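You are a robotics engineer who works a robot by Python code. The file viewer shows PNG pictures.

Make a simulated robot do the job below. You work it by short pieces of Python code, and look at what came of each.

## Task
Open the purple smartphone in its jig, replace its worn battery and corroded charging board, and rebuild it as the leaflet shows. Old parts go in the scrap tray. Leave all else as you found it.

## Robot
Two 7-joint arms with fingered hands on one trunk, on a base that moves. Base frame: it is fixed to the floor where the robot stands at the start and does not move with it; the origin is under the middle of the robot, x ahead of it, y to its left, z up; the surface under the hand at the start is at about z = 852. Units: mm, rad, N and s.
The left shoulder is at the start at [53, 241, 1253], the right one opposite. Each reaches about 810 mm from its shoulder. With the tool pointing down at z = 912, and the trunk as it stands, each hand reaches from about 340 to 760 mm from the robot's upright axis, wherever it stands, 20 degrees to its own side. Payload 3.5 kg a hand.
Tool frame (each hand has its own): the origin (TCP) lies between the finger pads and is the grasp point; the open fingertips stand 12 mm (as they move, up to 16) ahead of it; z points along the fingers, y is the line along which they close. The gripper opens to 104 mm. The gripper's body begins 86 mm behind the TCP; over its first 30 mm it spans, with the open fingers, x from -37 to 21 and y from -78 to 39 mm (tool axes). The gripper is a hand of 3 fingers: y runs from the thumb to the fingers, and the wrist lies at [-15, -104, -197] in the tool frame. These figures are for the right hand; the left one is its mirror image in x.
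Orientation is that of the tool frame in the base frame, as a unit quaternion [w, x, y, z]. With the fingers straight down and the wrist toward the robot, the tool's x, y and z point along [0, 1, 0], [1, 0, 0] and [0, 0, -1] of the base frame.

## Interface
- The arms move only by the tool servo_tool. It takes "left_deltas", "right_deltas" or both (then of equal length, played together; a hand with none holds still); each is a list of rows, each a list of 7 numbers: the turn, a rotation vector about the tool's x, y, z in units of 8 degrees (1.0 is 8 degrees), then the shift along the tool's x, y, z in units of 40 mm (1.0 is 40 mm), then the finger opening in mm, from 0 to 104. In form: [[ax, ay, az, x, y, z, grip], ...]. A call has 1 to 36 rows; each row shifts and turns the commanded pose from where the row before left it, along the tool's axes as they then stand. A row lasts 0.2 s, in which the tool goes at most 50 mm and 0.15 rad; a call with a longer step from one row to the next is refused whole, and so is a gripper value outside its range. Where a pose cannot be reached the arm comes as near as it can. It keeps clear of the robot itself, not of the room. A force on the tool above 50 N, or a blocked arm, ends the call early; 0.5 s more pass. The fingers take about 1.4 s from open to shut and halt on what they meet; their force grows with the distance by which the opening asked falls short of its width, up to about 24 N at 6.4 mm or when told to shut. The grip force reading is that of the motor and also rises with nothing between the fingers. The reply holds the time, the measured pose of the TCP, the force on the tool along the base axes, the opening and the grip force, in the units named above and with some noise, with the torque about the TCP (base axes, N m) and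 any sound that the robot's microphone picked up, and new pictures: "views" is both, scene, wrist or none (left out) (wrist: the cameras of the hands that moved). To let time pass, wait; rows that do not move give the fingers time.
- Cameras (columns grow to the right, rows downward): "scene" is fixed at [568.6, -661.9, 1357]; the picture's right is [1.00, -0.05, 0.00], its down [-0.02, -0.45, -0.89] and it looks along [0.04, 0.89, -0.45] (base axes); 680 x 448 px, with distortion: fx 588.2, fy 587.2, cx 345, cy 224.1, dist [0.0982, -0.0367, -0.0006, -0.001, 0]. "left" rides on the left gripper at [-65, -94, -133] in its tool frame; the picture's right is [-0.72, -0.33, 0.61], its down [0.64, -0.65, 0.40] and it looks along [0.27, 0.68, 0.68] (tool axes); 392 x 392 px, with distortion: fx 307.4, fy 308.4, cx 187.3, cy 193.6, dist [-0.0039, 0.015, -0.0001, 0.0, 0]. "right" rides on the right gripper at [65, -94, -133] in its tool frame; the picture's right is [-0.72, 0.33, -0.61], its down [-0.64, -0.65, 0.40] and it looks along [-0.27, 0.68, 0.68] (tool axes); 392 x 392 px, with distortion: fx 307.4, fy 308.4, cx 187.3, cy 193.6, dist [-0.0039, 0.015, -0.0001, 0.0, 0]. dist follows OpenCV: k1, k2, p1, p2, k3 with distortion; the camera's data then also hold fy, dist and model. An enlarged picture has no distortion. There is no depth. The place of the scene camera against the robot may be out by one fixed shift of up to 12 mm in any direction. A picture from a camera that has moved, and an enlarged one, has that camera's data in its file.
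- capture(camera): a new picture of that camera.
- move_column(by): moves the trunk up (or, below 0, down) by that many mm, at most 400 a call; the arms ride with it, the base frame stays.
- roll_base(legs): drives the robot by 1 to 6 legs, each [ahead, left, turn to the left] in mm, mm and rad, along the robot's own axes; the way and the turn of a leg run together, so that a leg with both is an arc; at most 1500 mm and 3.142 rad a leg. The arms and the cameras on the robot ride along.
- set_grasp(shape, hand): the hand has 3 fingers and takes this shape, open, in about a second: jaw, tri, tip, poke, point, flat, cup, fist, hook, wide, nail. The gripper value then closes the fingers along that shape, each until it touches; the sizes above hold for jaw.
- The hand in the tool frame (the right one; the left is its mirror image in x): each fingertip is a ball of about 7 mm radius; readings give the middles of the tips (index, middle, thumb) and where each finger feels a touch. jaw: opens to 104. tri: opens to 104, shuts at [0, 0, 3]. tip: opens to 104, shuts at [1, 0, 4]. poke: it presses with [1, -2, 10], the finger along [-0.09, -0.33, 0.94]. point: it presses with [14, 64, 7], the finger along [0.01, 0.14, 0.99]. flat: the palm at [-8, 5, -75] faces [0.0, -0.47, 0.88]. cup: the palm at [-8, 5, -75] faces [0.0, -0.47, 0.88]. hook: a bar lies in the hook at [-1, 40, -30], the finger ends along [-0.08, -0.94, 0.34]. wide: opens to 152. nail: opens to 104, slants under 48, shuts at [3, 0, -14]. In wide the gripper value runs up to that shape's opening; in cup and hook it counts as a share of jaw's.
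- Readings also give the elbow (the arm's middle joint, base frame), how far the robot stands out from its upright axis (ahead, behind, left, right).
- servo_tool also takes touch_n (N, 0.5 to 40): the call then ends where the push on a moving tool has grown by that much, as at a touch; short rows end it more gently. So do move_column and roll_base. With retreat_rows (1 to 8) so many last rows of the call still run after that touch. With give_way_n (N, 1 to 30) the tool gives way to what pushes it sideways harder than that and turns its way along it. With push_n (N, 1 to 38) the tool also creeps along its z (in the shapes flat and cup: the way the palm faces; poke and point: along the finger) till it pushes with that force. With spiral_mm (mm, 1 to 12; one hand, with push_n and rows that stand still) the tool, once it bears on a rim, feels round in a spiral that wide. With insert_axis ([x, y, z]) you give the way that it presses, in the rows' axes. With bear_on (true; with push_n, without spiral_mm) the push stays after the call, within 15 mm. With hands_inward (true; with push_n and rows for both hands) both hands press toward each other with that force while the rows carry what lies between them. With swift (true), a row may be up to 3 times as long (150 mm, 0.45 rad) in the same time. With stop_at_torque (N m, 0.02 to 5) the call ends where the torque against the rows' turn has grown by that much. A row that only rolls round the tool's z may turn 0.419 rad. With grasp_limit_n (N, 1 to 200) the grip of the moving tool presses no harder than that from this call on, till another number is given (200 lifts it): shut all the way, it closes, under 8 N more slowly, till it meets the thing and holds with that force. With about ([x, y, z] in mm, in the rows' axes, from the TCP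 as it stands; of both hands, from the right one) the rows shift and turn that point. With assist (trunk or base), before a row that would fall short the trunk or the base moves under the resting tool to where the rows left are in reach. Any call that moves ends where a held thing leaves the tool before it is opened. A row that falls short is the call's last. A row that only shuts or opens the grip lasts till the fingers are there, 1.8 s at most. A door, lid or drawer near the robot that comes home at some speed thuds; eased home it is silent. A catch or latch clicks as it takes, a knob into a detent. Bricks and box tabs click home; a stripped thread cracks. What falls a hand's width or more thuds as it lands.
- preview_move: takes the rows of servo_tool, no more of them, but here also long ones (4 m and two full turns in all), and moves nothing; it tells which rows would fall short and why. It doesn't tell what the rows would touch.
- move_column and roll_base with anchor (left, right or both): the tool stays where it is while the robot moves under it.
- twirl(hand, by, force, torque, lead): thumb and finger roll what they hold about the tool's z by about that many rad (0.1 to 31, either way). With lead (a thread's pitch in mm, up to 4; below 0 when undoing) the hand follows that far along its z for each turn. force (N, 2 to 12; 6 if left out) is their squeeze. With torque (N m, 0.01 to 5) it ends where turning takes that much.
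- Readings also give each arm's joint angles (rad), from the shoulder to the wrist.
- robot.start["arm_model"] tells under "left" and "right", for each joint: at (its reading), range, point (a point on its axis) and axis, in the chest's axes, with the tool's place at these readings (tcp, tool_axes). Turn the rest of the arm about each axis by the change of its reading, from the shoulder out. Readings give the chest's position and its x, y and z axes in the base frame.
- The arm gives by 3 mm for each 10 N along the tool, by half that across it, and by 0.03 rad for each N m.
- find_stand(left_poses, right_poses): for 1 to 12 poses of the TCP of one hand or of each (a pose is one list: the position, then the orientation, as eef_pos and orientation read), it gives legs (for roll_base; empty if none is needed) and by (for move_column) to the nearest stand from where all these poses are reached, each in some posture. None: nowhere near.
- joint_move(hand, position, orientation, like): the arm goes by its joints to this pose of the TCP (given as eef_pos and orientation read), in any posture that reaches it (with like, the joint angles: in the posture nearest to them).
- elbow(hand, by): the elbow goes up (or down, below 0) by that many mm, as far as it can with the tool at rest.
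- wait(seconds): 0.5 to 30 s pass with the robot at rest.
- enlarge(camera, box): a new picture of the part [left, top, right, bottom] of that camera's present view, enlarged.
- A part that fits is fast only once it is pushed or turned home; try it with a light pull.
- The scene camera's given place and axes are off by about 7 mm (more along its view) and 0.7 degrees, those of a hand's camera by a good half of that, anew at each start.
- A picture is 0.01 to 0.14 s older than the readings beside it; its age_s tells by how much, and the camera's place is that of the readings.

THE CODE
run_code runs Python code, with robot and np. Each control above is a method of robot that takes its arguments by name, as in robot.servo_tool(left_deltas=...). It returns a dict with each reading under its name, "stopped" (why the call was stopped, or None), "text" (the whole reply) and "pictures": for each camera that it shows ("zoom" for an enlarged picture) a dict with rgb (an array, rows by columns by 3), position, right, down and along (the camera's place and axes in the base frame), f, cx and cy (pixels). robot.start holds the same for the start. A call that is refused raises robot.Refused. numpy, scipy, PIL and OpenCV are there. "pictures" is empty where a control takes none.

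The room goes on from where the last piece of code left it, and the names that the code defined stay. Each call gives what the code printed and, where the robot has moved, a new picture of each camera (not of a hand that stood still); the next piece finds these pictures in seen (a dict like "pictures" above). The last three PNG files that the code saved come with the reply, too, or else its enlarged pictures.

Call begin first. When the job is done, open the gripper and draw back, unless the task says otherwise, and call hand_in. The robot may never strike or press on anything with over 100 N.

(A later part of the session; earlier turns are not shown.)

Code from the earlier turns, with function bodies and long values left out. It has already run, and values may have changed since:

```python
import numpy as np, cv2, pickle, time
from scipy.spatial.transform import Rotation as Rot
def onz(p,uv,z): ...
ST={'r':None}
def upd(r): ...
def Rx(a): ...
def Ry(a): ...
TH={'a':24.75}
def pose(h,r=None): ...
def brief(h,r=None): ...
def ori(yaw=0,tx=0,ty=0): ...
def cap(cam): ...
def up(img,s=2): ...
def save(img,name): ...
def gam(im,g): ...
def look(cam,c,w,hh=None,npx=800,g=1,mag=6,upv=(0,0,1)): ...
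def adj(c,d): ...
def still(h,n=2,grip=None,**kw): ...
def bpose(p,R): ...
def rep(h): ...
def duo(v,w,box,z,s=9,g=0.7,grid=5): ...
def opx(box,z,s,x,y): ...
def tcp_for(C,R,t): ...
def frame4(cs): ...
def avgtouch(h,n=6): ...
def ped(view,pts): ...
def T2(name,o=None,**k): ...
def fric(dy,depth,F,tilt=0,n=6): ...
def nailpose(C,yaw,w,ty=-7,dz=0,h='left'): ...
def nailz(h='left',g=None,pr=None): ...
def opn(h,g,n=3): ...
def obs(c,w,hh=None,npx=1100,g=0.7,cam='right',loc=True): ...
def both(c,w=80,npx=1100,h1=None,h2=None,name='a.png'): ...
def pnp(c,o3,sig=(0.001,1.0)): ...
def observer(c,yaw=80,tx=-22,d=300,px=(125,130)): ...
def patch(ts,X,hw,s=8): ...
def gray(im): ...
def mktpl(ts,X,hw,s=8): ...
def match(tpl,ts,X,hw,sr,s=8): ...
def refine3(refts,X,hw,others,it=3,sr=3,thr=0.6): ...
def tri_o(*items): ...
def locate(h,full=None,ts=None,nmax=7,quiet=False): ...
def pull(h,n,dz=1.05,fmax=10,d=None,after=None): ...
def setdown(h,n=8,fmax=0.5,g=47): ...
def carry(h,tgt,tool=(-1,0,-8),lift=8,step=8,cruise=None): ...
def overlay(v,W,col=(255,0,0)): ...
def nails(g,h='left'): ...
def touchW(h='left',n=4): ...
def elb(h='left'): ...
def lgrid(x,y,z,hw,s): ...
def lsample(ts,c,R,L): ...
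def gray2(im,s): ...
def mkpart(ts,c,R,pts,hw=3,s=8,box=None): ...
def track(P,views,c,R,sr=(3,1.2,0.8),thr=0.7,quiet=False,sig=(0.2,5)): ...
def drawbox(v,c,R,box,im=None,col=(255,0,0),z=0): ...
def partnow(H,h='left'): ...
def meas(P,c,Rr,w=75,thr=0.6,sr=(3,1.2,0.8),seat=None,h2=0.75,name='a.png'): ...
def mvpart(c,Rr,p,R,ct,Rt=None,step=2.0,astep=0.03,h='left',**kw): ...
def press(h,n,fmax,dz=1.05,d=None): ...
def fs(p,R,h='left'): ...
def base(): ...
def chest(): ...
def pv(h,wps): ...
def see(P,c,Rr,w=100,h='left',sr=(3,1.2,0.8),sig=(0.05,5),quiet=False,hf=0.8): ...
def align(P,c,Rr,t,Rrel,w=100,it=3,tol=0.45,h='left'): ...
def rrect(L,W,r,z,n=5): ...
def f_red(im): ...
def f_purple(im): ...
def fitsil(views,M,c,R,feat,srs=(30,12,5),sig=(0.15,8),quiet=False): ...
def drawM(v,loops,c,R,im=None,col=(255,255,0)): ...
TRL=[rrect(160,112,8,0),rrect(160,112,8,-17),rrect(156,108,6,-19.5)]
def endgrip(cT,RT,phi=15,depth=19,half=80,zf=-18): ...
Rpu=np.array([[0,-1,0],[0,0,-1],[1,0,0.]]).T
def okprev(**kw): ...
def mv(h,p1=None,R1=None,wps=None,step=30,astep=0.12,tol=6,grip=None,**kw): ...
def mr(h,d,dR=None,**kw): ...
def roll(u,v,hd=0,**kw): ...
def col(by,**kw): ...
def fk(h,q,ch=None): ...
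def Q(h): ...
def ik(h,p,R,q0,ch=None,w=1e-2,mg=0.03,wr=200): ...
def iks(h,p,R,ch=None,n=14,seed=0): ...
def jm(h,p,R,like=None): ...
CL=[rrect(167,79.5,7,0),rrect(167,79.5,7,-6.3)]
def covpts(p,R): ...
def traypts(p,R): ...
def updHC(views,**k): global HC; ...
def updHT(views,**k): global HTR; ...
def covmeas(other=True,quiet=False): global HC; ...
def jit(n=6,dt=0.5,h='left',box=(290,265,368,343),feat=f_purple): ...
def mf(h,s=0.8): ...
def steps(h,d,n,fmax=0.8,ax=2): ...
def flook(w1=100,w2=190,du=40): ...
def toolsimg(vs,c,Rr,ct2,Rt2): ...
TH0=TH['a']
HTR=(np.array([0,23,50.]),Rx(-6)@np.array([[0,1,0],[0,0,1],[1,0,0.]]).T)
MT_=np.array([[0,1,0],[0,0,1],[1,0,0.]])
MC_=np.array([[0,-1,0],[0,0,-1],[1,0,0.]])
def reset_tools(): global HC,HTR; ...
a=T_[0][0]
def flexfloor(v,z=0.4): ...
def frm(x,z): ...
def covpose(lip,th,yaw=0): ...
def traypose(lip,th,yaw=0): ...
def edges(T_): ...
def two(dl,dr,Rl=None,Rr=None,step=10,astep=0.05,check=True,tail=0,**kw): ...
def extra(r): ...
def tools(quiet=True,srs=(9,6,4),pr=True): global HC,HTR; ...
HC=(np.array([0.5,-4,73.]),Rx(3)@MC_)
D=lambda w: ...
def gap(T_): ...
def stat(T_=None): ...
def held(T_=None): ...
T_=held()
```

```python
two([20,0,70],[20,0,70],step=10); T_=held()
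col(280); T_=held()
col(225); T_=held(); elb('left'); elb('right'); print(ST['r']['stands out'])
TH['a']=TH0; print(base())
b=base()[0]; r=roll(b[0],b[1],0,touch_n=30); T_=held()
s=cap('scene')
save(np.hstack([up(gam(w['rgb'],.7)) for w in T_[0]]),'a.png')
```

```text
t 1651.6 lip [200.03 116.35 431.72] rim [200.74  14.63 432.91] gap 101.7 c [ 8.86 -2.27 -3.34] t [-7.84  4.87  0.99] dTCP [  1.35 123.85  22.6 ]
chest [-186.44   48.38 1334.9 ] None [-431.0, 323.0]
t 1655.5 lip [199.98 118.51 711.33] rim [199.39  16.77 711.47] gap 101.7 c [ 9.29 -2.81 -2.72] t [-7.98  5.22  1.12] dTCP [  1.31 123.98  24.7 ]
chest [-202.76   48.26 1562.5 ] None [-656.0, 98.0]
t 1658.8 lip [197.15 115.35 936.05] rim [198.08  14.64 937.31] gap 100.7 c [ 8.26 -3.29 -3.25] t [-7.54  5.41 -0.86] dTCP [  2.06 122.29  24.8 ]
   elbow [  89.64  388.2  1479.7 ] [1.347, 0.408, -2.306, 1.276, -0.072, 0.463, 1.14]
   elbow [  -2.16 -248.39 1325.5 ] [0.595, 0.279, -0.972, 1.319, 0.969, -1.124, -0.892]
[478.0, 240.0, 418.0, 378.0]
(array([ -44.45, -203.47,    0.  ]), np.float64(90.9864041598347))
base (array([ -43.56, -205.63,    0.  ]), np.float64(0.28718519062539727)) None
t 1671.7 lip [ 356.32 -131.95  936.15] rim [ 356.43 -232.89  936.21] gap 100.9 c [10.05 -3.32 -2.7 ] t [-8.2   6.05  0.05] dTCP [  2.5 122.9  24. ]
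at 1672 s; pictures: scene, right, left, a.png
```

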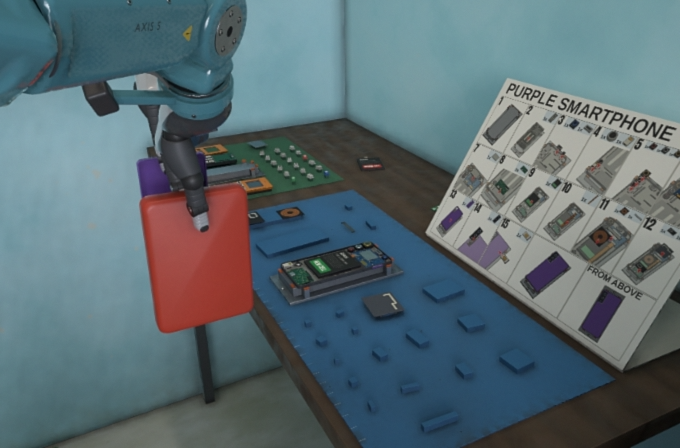

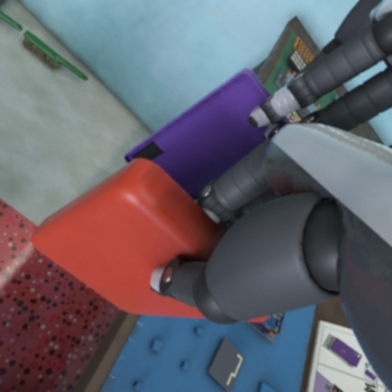

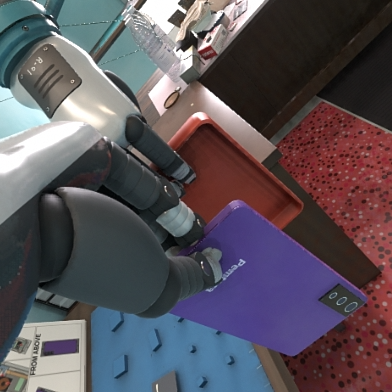

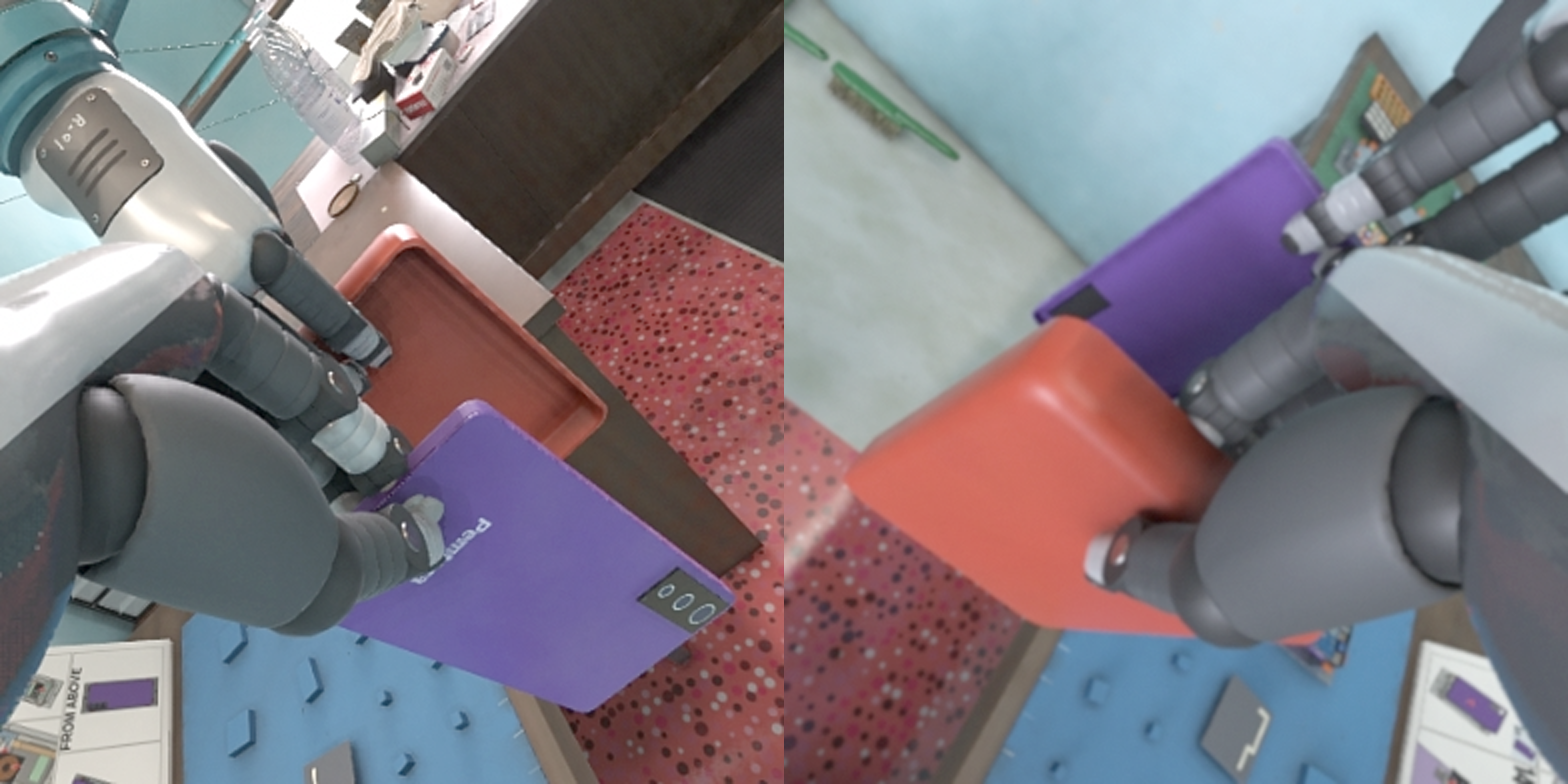

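```python
r=roll(160,10,0,touch_n=30); T_=held(); print(ST['r']['stands out'])
A,B=gap(T_); M=(A+B)/2; print(M)
v=look('scene',[590,20,880],260,170,1100)
_,c,Rr,c2,R2=T_
save(drawM(v,TRL,c2,R2,drawM(v,CL,c,Rr)),'b.png')
save(np.hstack([up(gam(w['rgb'],.7)) for w in T_[0]]),'a.png')
```

```text
base (array([163.32,  13.57,   0.  ]), np.float64(0.1725936315992307)) None
t 1678.5 lip [563.61  77.27 936.89] rim [561.98 -21.82 937.43] gap 99.1 c [ 8.3  -2.98 -2.99] t [-6.27  6.37 -1.73] dTCP [  2.71 120.94  22.8 ]
[479.0, 240.0, 419.0, 378.0]
[562.8   27.73 937.16]
at 1679 s; pictures: scene, right, left, b.png, a.png
```

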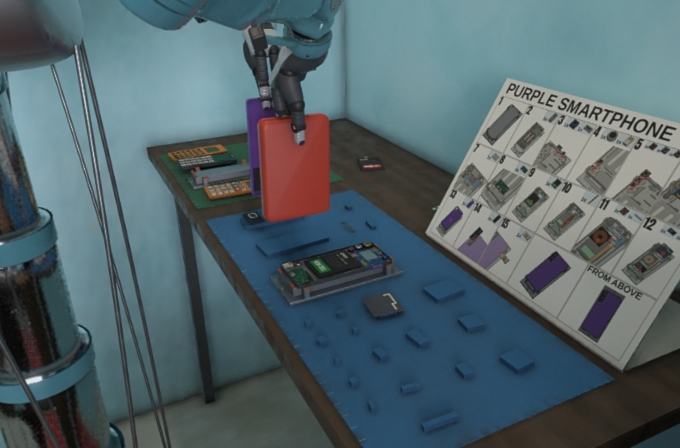

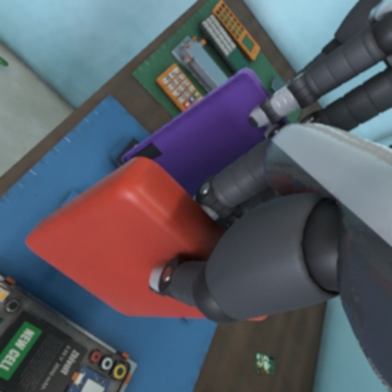

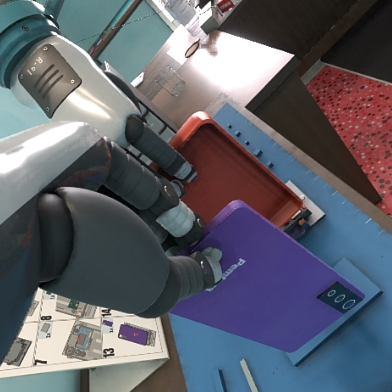

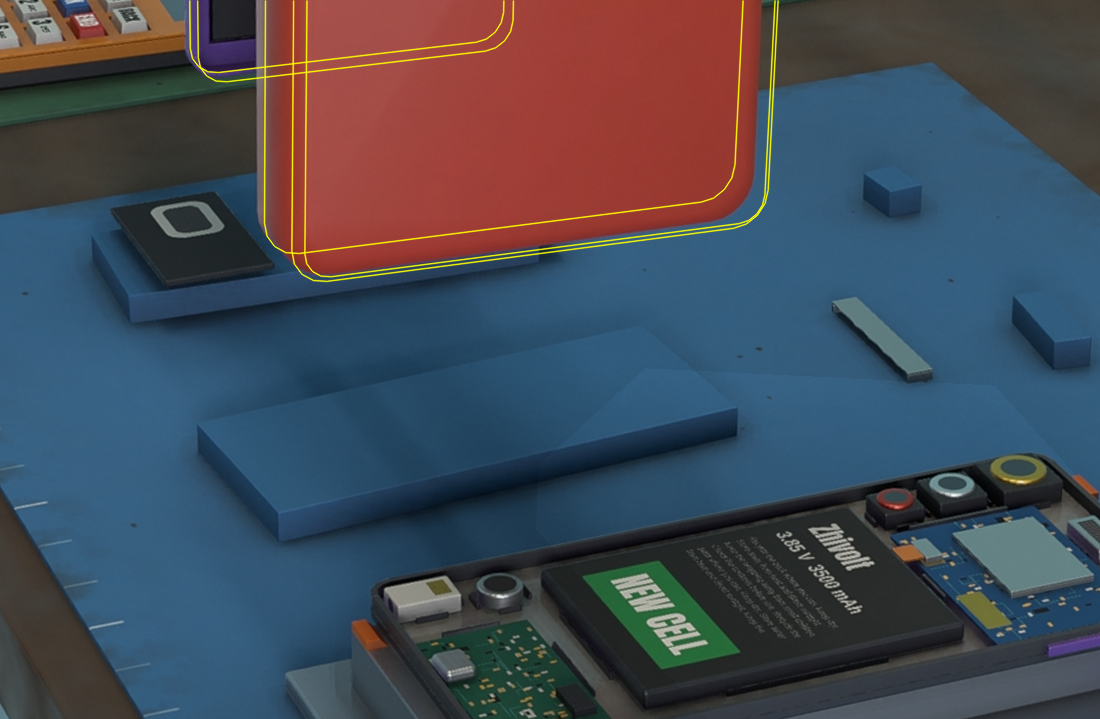

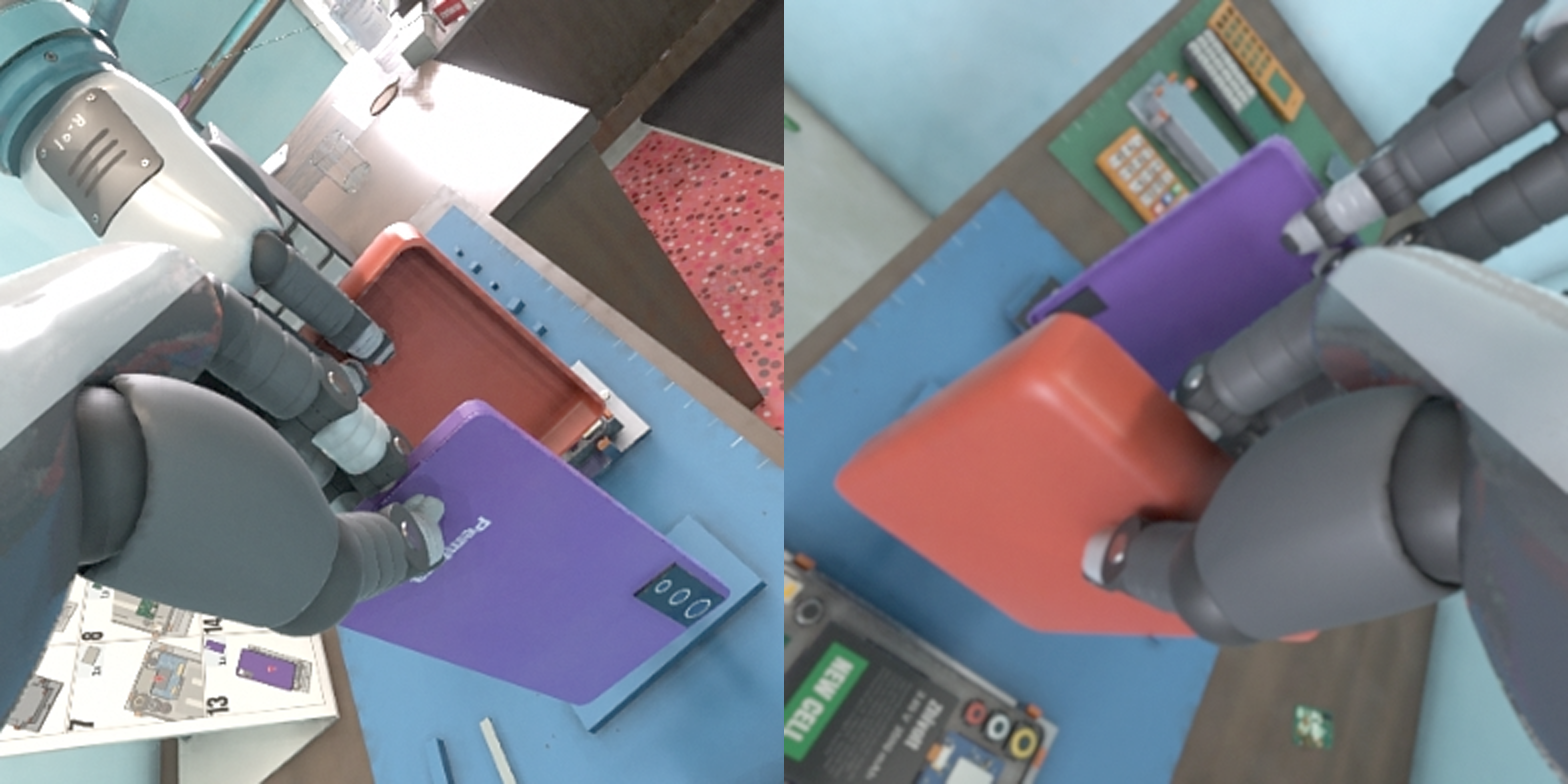

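```python
BK=onz(v,[[199,426],[279,514],[737,407],[640,325]],861); print(BK)
d=np.array([596-M[0],BK[:,1].mean()+3-M[1],880-M[2]]); print(d)
two(d*[1,1,0.5],d*[1,1,0.5],step=6); two(d*[0,0,0.5],d*[0,0,0.5],step=5); T_=held(); A,B=gap(T_); dz=862.5-(A[2]+B[2])/2
two([0,0,dz],[0,0,dz],step=3,touch_n=2); T_=tools(pr=False); print(gap(T_))
v=look('scene',[596,30,865],200,110,1100); _,c,Rr,c2,R2=T_
save(drawM(v,TRL,c2,R2,drawM(v,CL,c,Rr)),'b.png')
save(np.hstack([up(gam(w['rgb'],.7)) for w in T_[0]]),'a.png')
```

```text
[[513.33  53.62 861.  ]
 [516.78   5.1  861.  ]
 [636.35  14.08 861.  ]
 [632.34  63.87 861.  ]]
[ 33.2    9.44 -57.16]
t 1682.1 lip [596.39  86.67 879.72] rim [595.16 -12.85 879.47] gap 99.5 c [ 8.02 -2.86 -3.47] t [-6.1   5.55 -1.5 ] dTCP [  2.   123.02  21.9 ]
(array([594.33,  86.25, 863.15]), array([594.09, -13.12, 863.6 ]))
at 1684 s; pictures: scene, right, left, b.png, a.png
```

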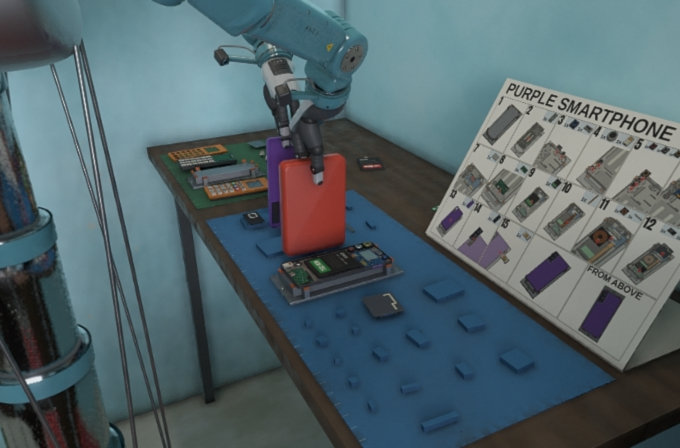

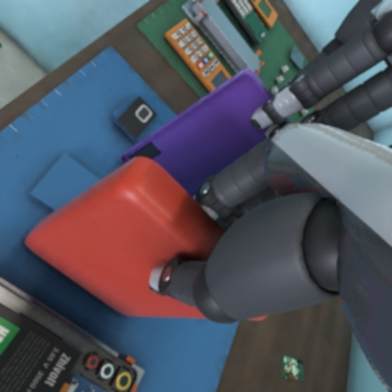

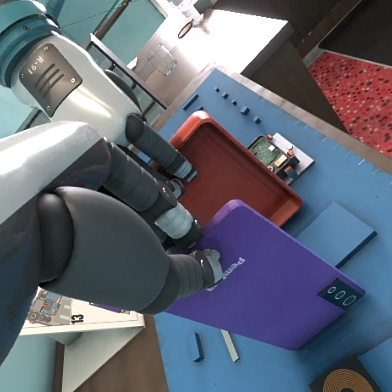

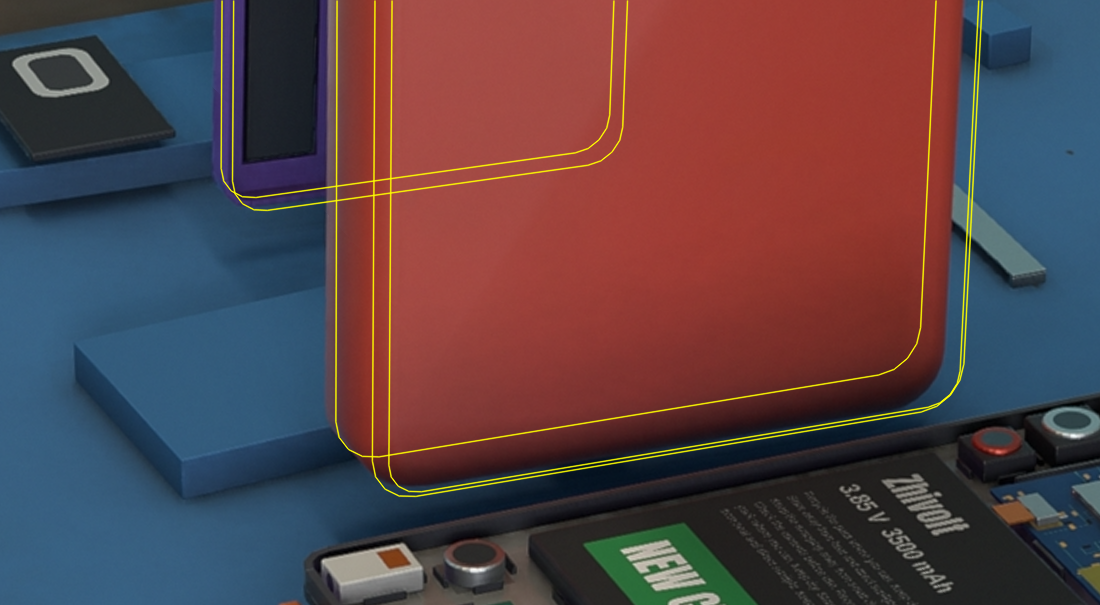

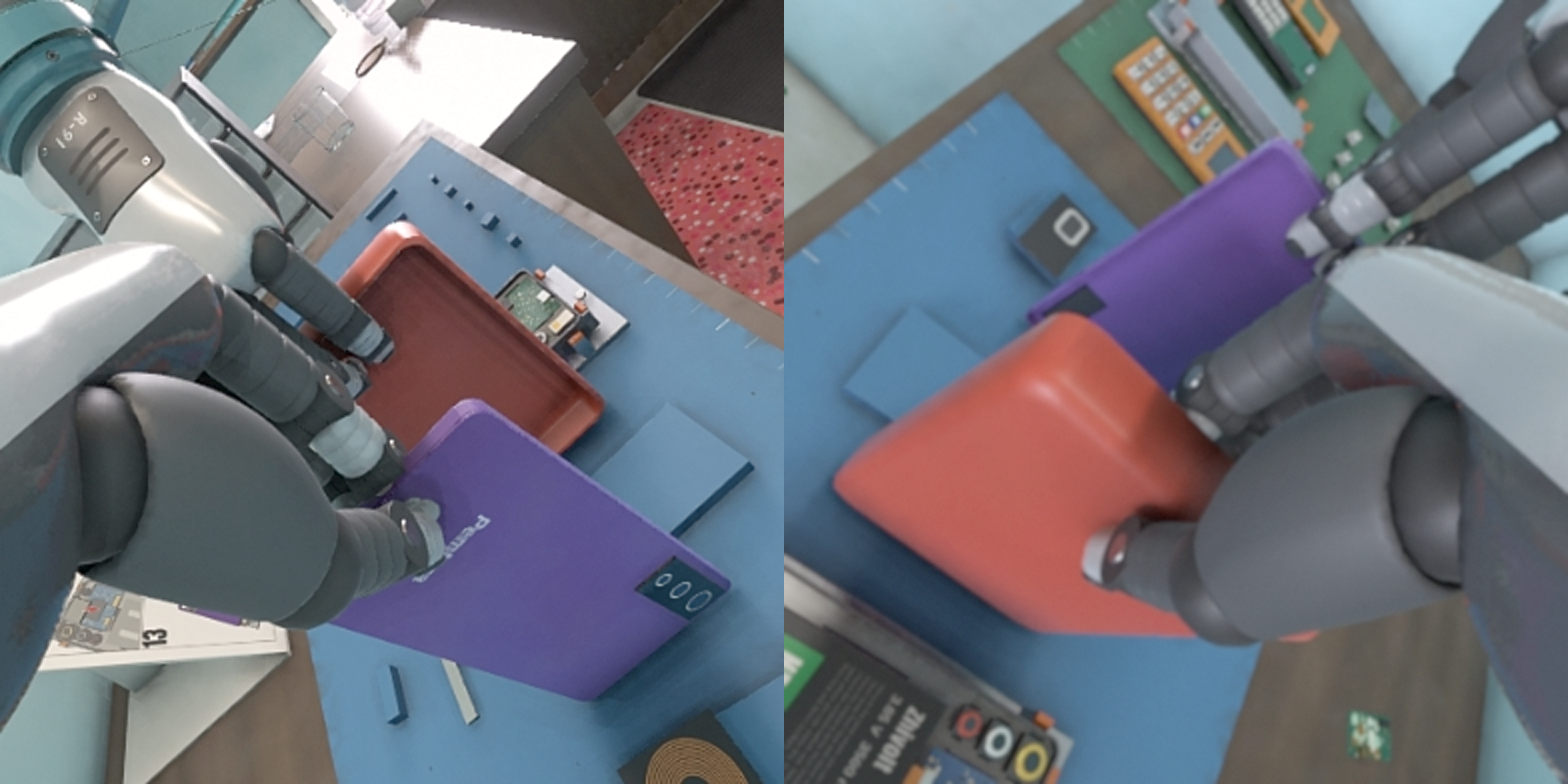

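```python
two([0,0,-1.2],[0,0,-1.2]); two([0,24,0],[0,-9,0],step=2); upd(robot.wait(seconds=0.5))
two([0,5,70],[0,-3,70],step=10); two([0,40,20],[0,-60,30],step=15)
v=look('scene',[596,30,865],200,110,1100); save(v['rgb'],'b.png')
T_=tools(srs=(20,9,5)); save(np.hstack([up(gam(w['rgb'],.7)) for w in T_[0]]),'a.png')
```

```text
t 1690.9 cover near [-0.46  1.61 -8.5 ] tip [-10.02   3.64 158.22] rot [-0.5  -3.32 -7.03] | tray tip [  6.02  36.07 126.76] rot [-7.86  3.27  1.41]
at 1691 s; pictures: scene, right, left, b.png, a.png
```

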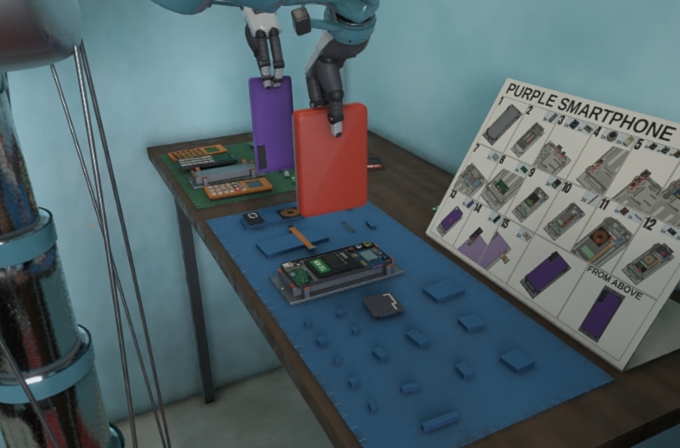

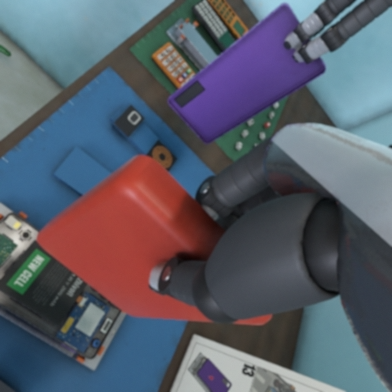

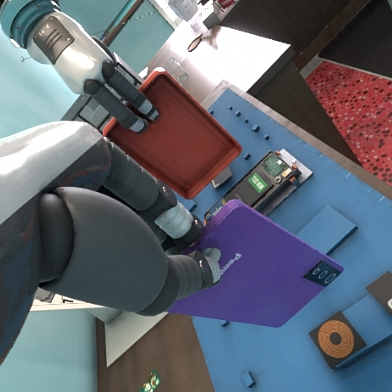

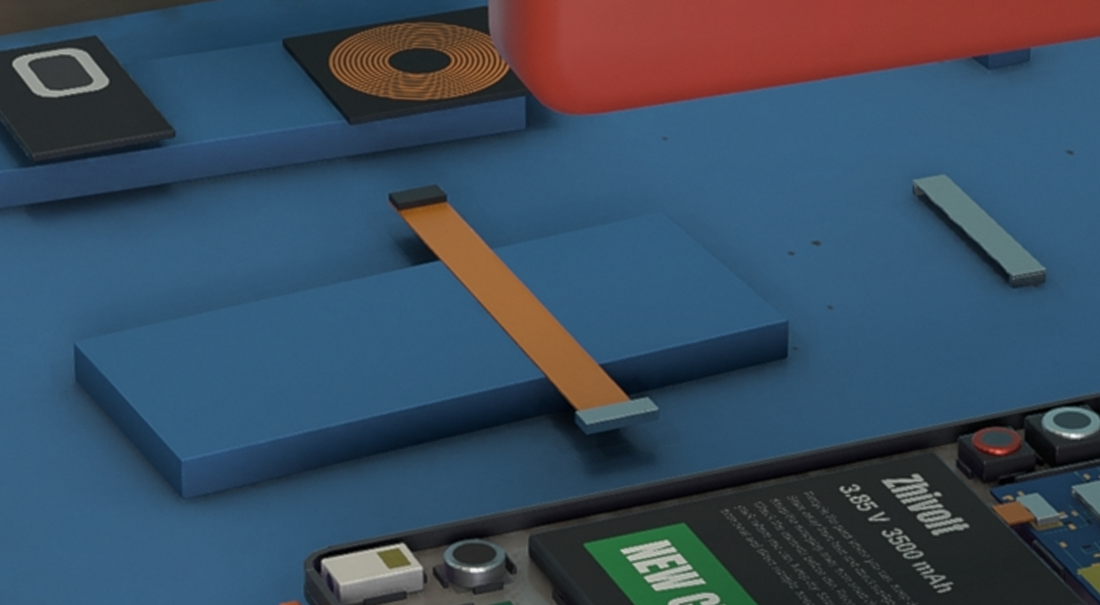

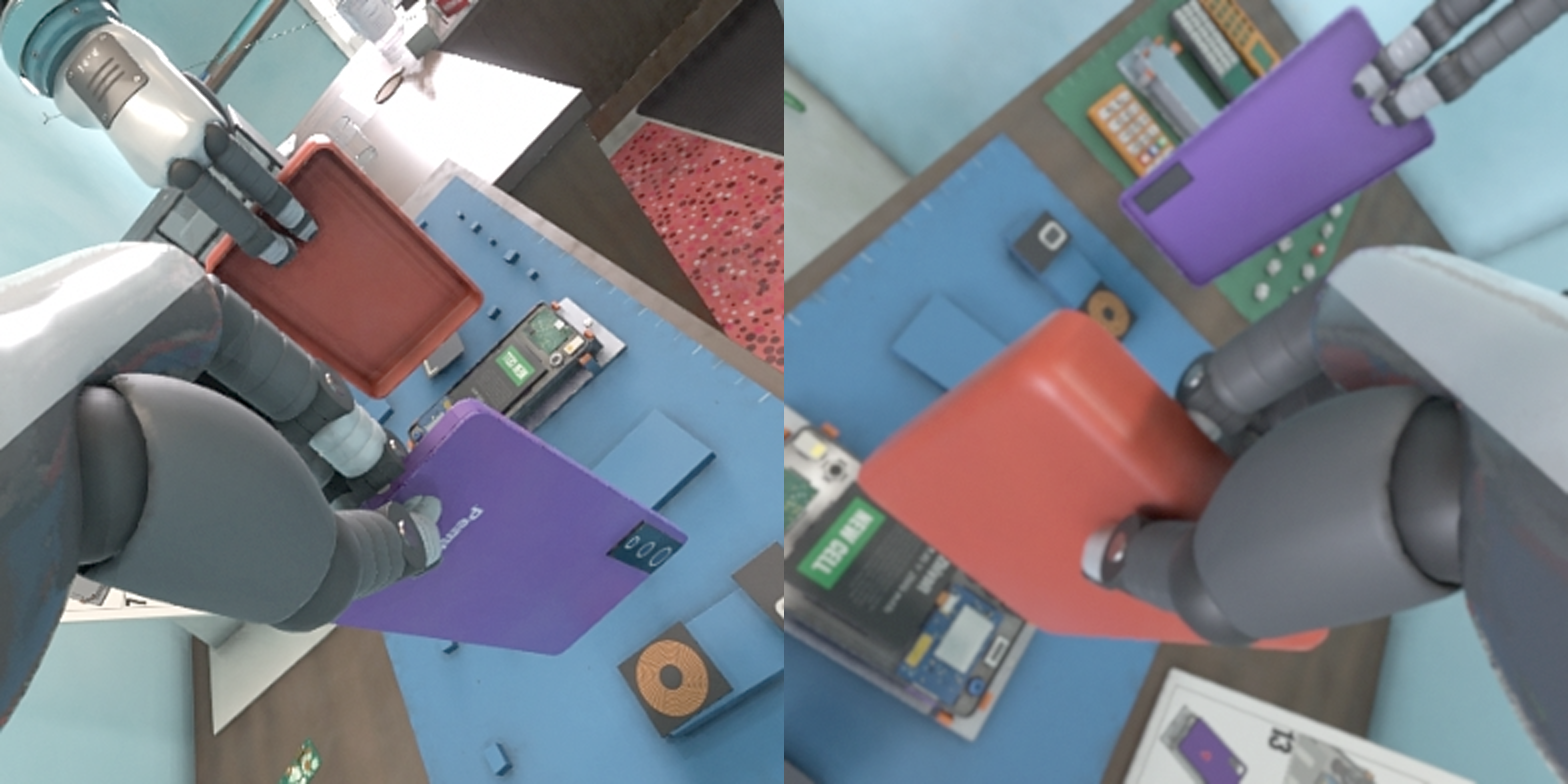

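```python
two([0,60,10],[0,-40,10],step=15)
roll(-340,-6,0); b=base()[0]
two([0,50,120],[0,-60,200],step=20); col(-290); brief('left'); brief('right'); elb('left'); elb('right')
Rk=Ry(-8)@Rpu; pt=b+[535,239,930]
qk,e,er=ik('left',pt,Rk,np.array([0.0,0.6,-0.55,2.0,-0.4,-0.9,-2.1])); print(qk,e,er)
q0=Q('left')
for t in np.linspace(0,1,7):
    p,R,P,_=fk('left',q0+(qk-q0)*t); X=covpts(p,R); print(np.round(p),X.min(0).round(),X.max(0).round())
print(traypts(*pose('right')).min(0),traypts(*pose('right')).max(0))
T_=tools(srs=(20,9,5)); save(toolsimg(*T_),'a.png')
```

```text
base (array([-342.18,   -4.96,    0.  ]), np.float64(0.28718519062539727)) None
chest [-314.22   -5.98 1272.5 ] None [-367.0, 388.0]
left p [ 95.1  260.57 948.3 ] F [0.12 0.27 0.4 ] gap 0.0 gf 11.4 t 1702.5
right p [  94.89 -210.88 1015.2 ] F [0.42 0.69 0.4 ] gap 0.0 gf 15.1 t 1702.5
   elbow [-132.04  485.09 1221.5 ] [1.377, 1.061, -1.663, 1.499, -0.813, 1.033, 1.574]
   elbow [-112.18 -440.21 1122.2 ] [0.86, 0.744, -0.628, 1.852, 1.407, -1.621, -0.777]
[ 0.17  0.53 -0.56  1.9  -0.27 -0.86 -2.23] 3.8614829915204274e-05 3.612696758656687e-06
[ 97. 261. 948.] [ 49. 224. 790.] [136. 263. 959.]
[155. 172. 954.] [117. 101. 808.] [257. 178. 980.]
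[202. 118. 983.] [177.  41. 884.] [ 344.  122. 1020.]
[ 233.  109. 1011.] [222.  55. 967.] [ 387.  116. 1049.]
[ 244.  138. 1015.] [229. 106. 976.] [ 406.  156. 1082.]
[232. 185. 988.] [220. 149. 957.] [ 390.  227. 1052.]
[193. 234. 930.] [183. 195. 916.] [352. 283. 953.]
[  39.54 -215.7   884.07] [ 152.39 -190.75 1044.7 ]
t 1702.5 cover near [  2.49   0.14 -11.58] tip [ -8.79   3.09 155.02] rot [-0.83 -3.92 -5.41] | tray tip [  8.26  35.65 129.03] rot [-7.43  4.51 -1.09]
at 1703 s; pictures: scene, right, left, a.png
```

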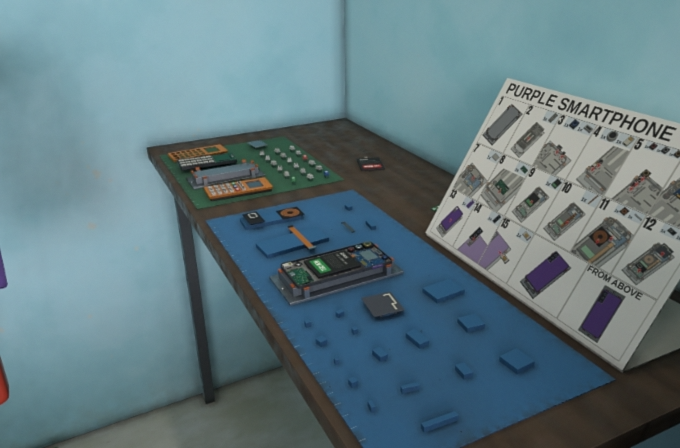

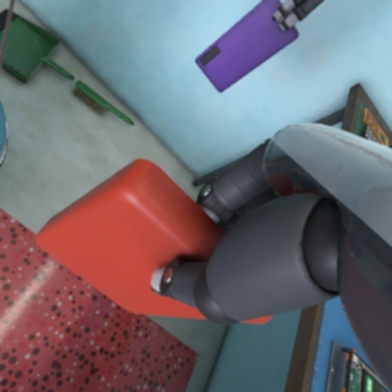

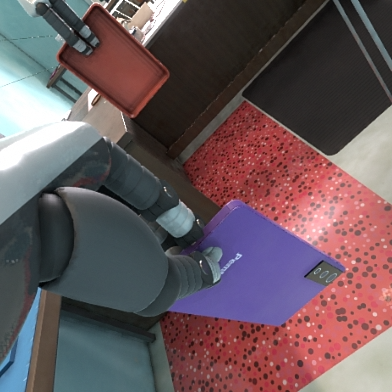

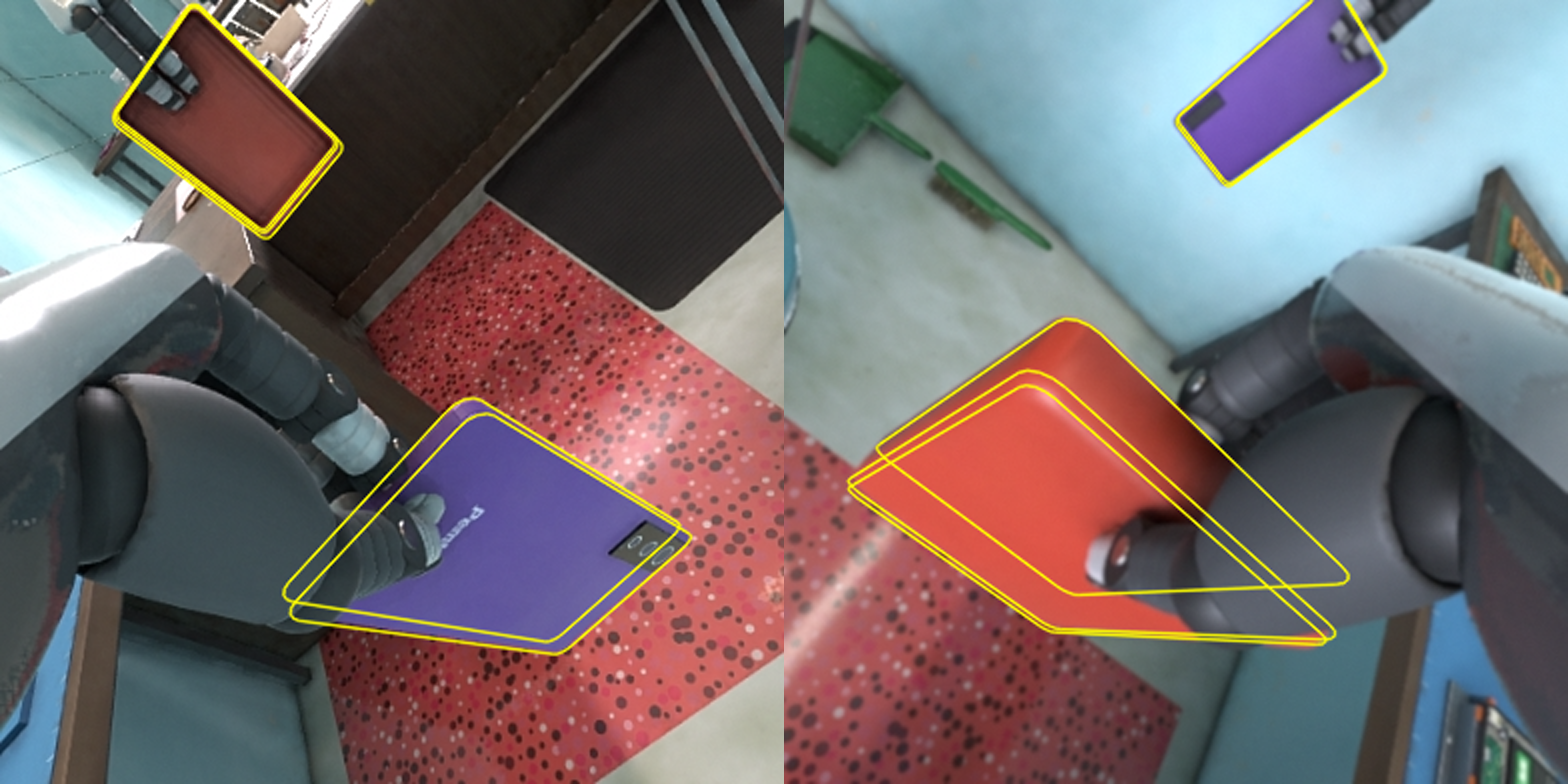

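```python
still('left',2,grip=0,grasp_limit_n=13)
jm('left',pt,Rk,qk); mv('right',b+[335,-220,1040],ori(90,8),step=20)
roll(-105,-6,0); upd(robot.wait(seconds=0.5))
p,R=pose('left'); v=look('scene',p+[70,0,0],260,140,780); a=cap('left')
HC=(np.array([-3,5,72.]),Rx(-4)@Ry(-3)@MC_)
c,Rr=updHC([a,v],srs=(16,8,5),sig=(0.1,4)); print(c,np.degrees(Rot.from_matrix(Rr).as_rotvec()))
save(np.hstack([up(drawM(a,CL,c,Rr)),np.vstack([drawM(v,CL,c,Rr),v['rgb']])[:784]]),'a.png')
```

```text
Traceback (most recent call last):
  File "code250", line 2, in <module>
    jm('left',pt,Rk,qk); mv('right',b+[335,-220,1040],ori(90,8),step=20)
    ~~^^^^^^^^^^^^^^^^^
  File "code213", line 8, in jm
    r=upd(robot.joint_move(hand=h,position=[float(x) for x in TB()@np.array(p,float)],orientation=R2q(TB()@R),**kw)); extra(r); brief(h); elb(h); return r
          ~~~~~~~~~~~~~~~~^^^^^^^^^^^^^^^^^^^^^^^^^^^^^^^^^^^^^^^^^^^^^^^^^^^^^^^^^^^^^^^^^^^^^^^^^^^^^^^^^^^^^^^^^
Refused: it found no way there; nothing moved
at 1704 s; pictures: scene
```

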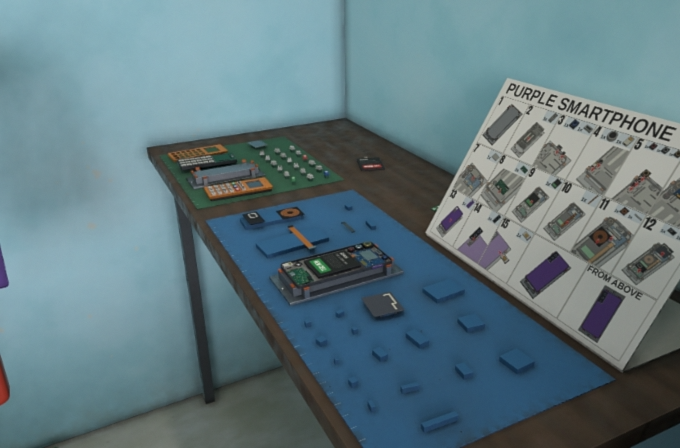

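```python
pm=b+[470,260,920]; Rm=ori(0,-20)
qm,e,er=ik('left',pm,Rm,np.array([0.1,0.5,-0.4,2.0,0.1,-0.9,0.5])); print(qm,e)
q0=Q('left')
for t in np.linspace(0,1,5):
    p,R,P,_=fk('left',q0+(qm-q0)*t); X=covpts(p,R); print(np.round(p),X.min(0).round(),X.max(0).round())
try: jm('left',pm,Rm,qm)
except robot.Refused as e_:
    print(e_); mv('left',pm,Rm,step=20,astep=0.08); elb('left')
T_=tools(srs=(20,9,5)); save(toolsimg(*T_),'a.png')
```

```text
[ 0.03  0.6  -0.28  2.14  0.04 -1.    0.63] 5.2564461687195975e-05
[ 97. 260. 948.] [ 51. 225. 794.] [138. 262. 963.]
[154. 119. 991.] [117.  23. 863.] [ 240.  135. 1011.]
[ 201.   93. 1035.] [169. -16. 938.] [ 323.  125. 1052.]
[ 208.  162. 1007.] [190.  83. 897.] [ 328.  202. 1022.]
[128. 255. 920.] [122. 207. 772.] [192. 297. 936.]
left p [126.66 254.41 919.9 ] F [ 0.03 -0.67  0.3 ] gap 0.0 gf 12.5 t 1710.1
   elbow [-282.76  394.59 1012.3 ] [0.03, 0.581, -0.269, 2.138, 0.049, -0.998, 0.602]
t 1710.1 cover near [ 2.11  2.75 -8.87] tip [ -7.24   1.3  157.87] rot [ 0.64 -3.19 -4.97] | tray tip [ 14.88  23.7  137.37] rot [-0.71  6.96 -4.21]
at 1710 s; pictures: scene, left, a.png
```

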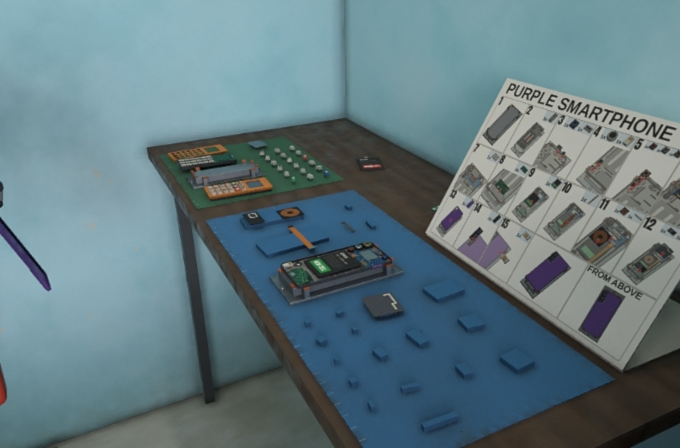

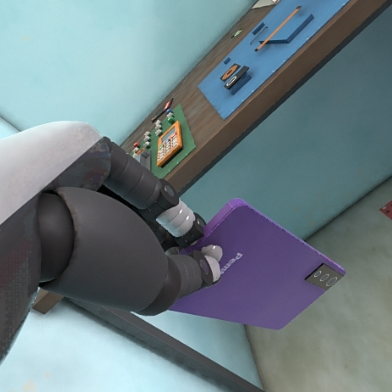

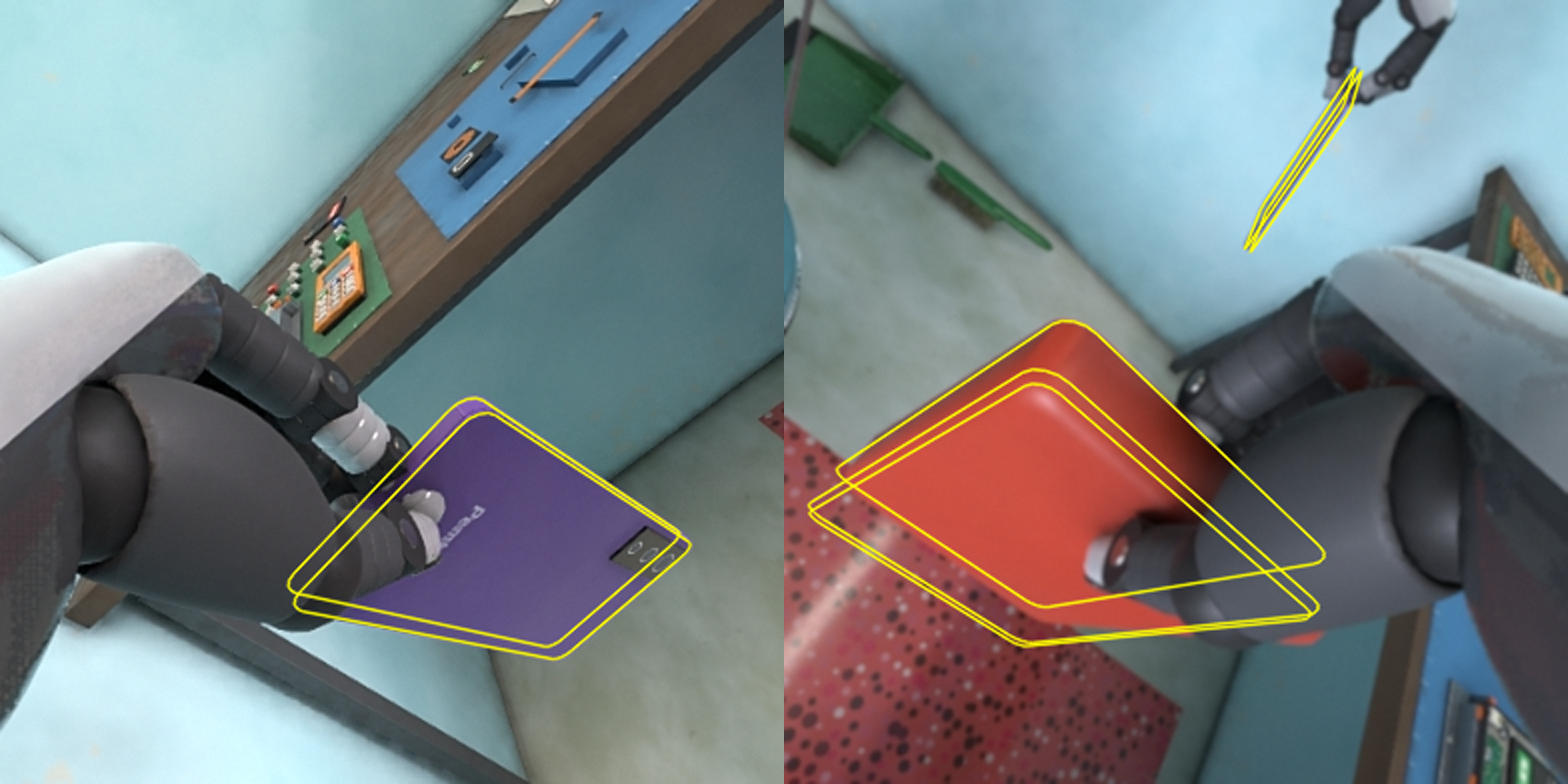

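```python
HTR=(np.array([3,25.5,49.]),Rx(-7.5)@Ry(4)@MT_)
jm('left',pt,Rk,qk); mv('right',b+[335,-220,1040],ori(90,8),step=20)
roll(-105,-6,0); upd(robot.wait(seconds=0.5))
p,R=pose('left'); v=look('scene',p+[70,0,0],260,140,780); a=cap('left')
HC=(np.array([-3,5,72.]),Rx(-4)@Ry(-3)@MC_)
c,Rr=updHC([a,v],srs=(16,8,5),sig=(0.1,4)); print(c,np.degrees(Rot.from_matrix(Rr).as_rotvec()))
save(np.hstack([up(drawM(a,CL,c,Rr)),np.vstack([drawM(v,CL,c,Rr),v['rgb']])[:784]]),'a.png')
```

```text
left p [192.92 234.19 929.9 ] F [ 0.67  0.03 -0.3 ] gap 0.0 gf 12.8 t 1714.4
   elbow [-254.42  373.53 1006.1 ] [0.161, 0.527, -0.553, 1.895, -0.264, -0.846, -2.246]
  >> right joints allow a turn about the tool's z of: [0.698, -3.142]
base (array([-105.05,   -6.79,    0.  ]), np.float64(-0.056589486453098914)) None
fitsil n [26 61] res 0.11 dc [0.28 1.48 1.53] drot [-7.24 -2.34 -0.01]
cover tip(tool) [ -9.76   6.46 155.76] tilt [-1.79 -3.75 -7.14]
[503.47 233.73 938.39] [-7.48 -6.24  2.84]
at 1719 s; pictures: scene, right, left, a.png
```

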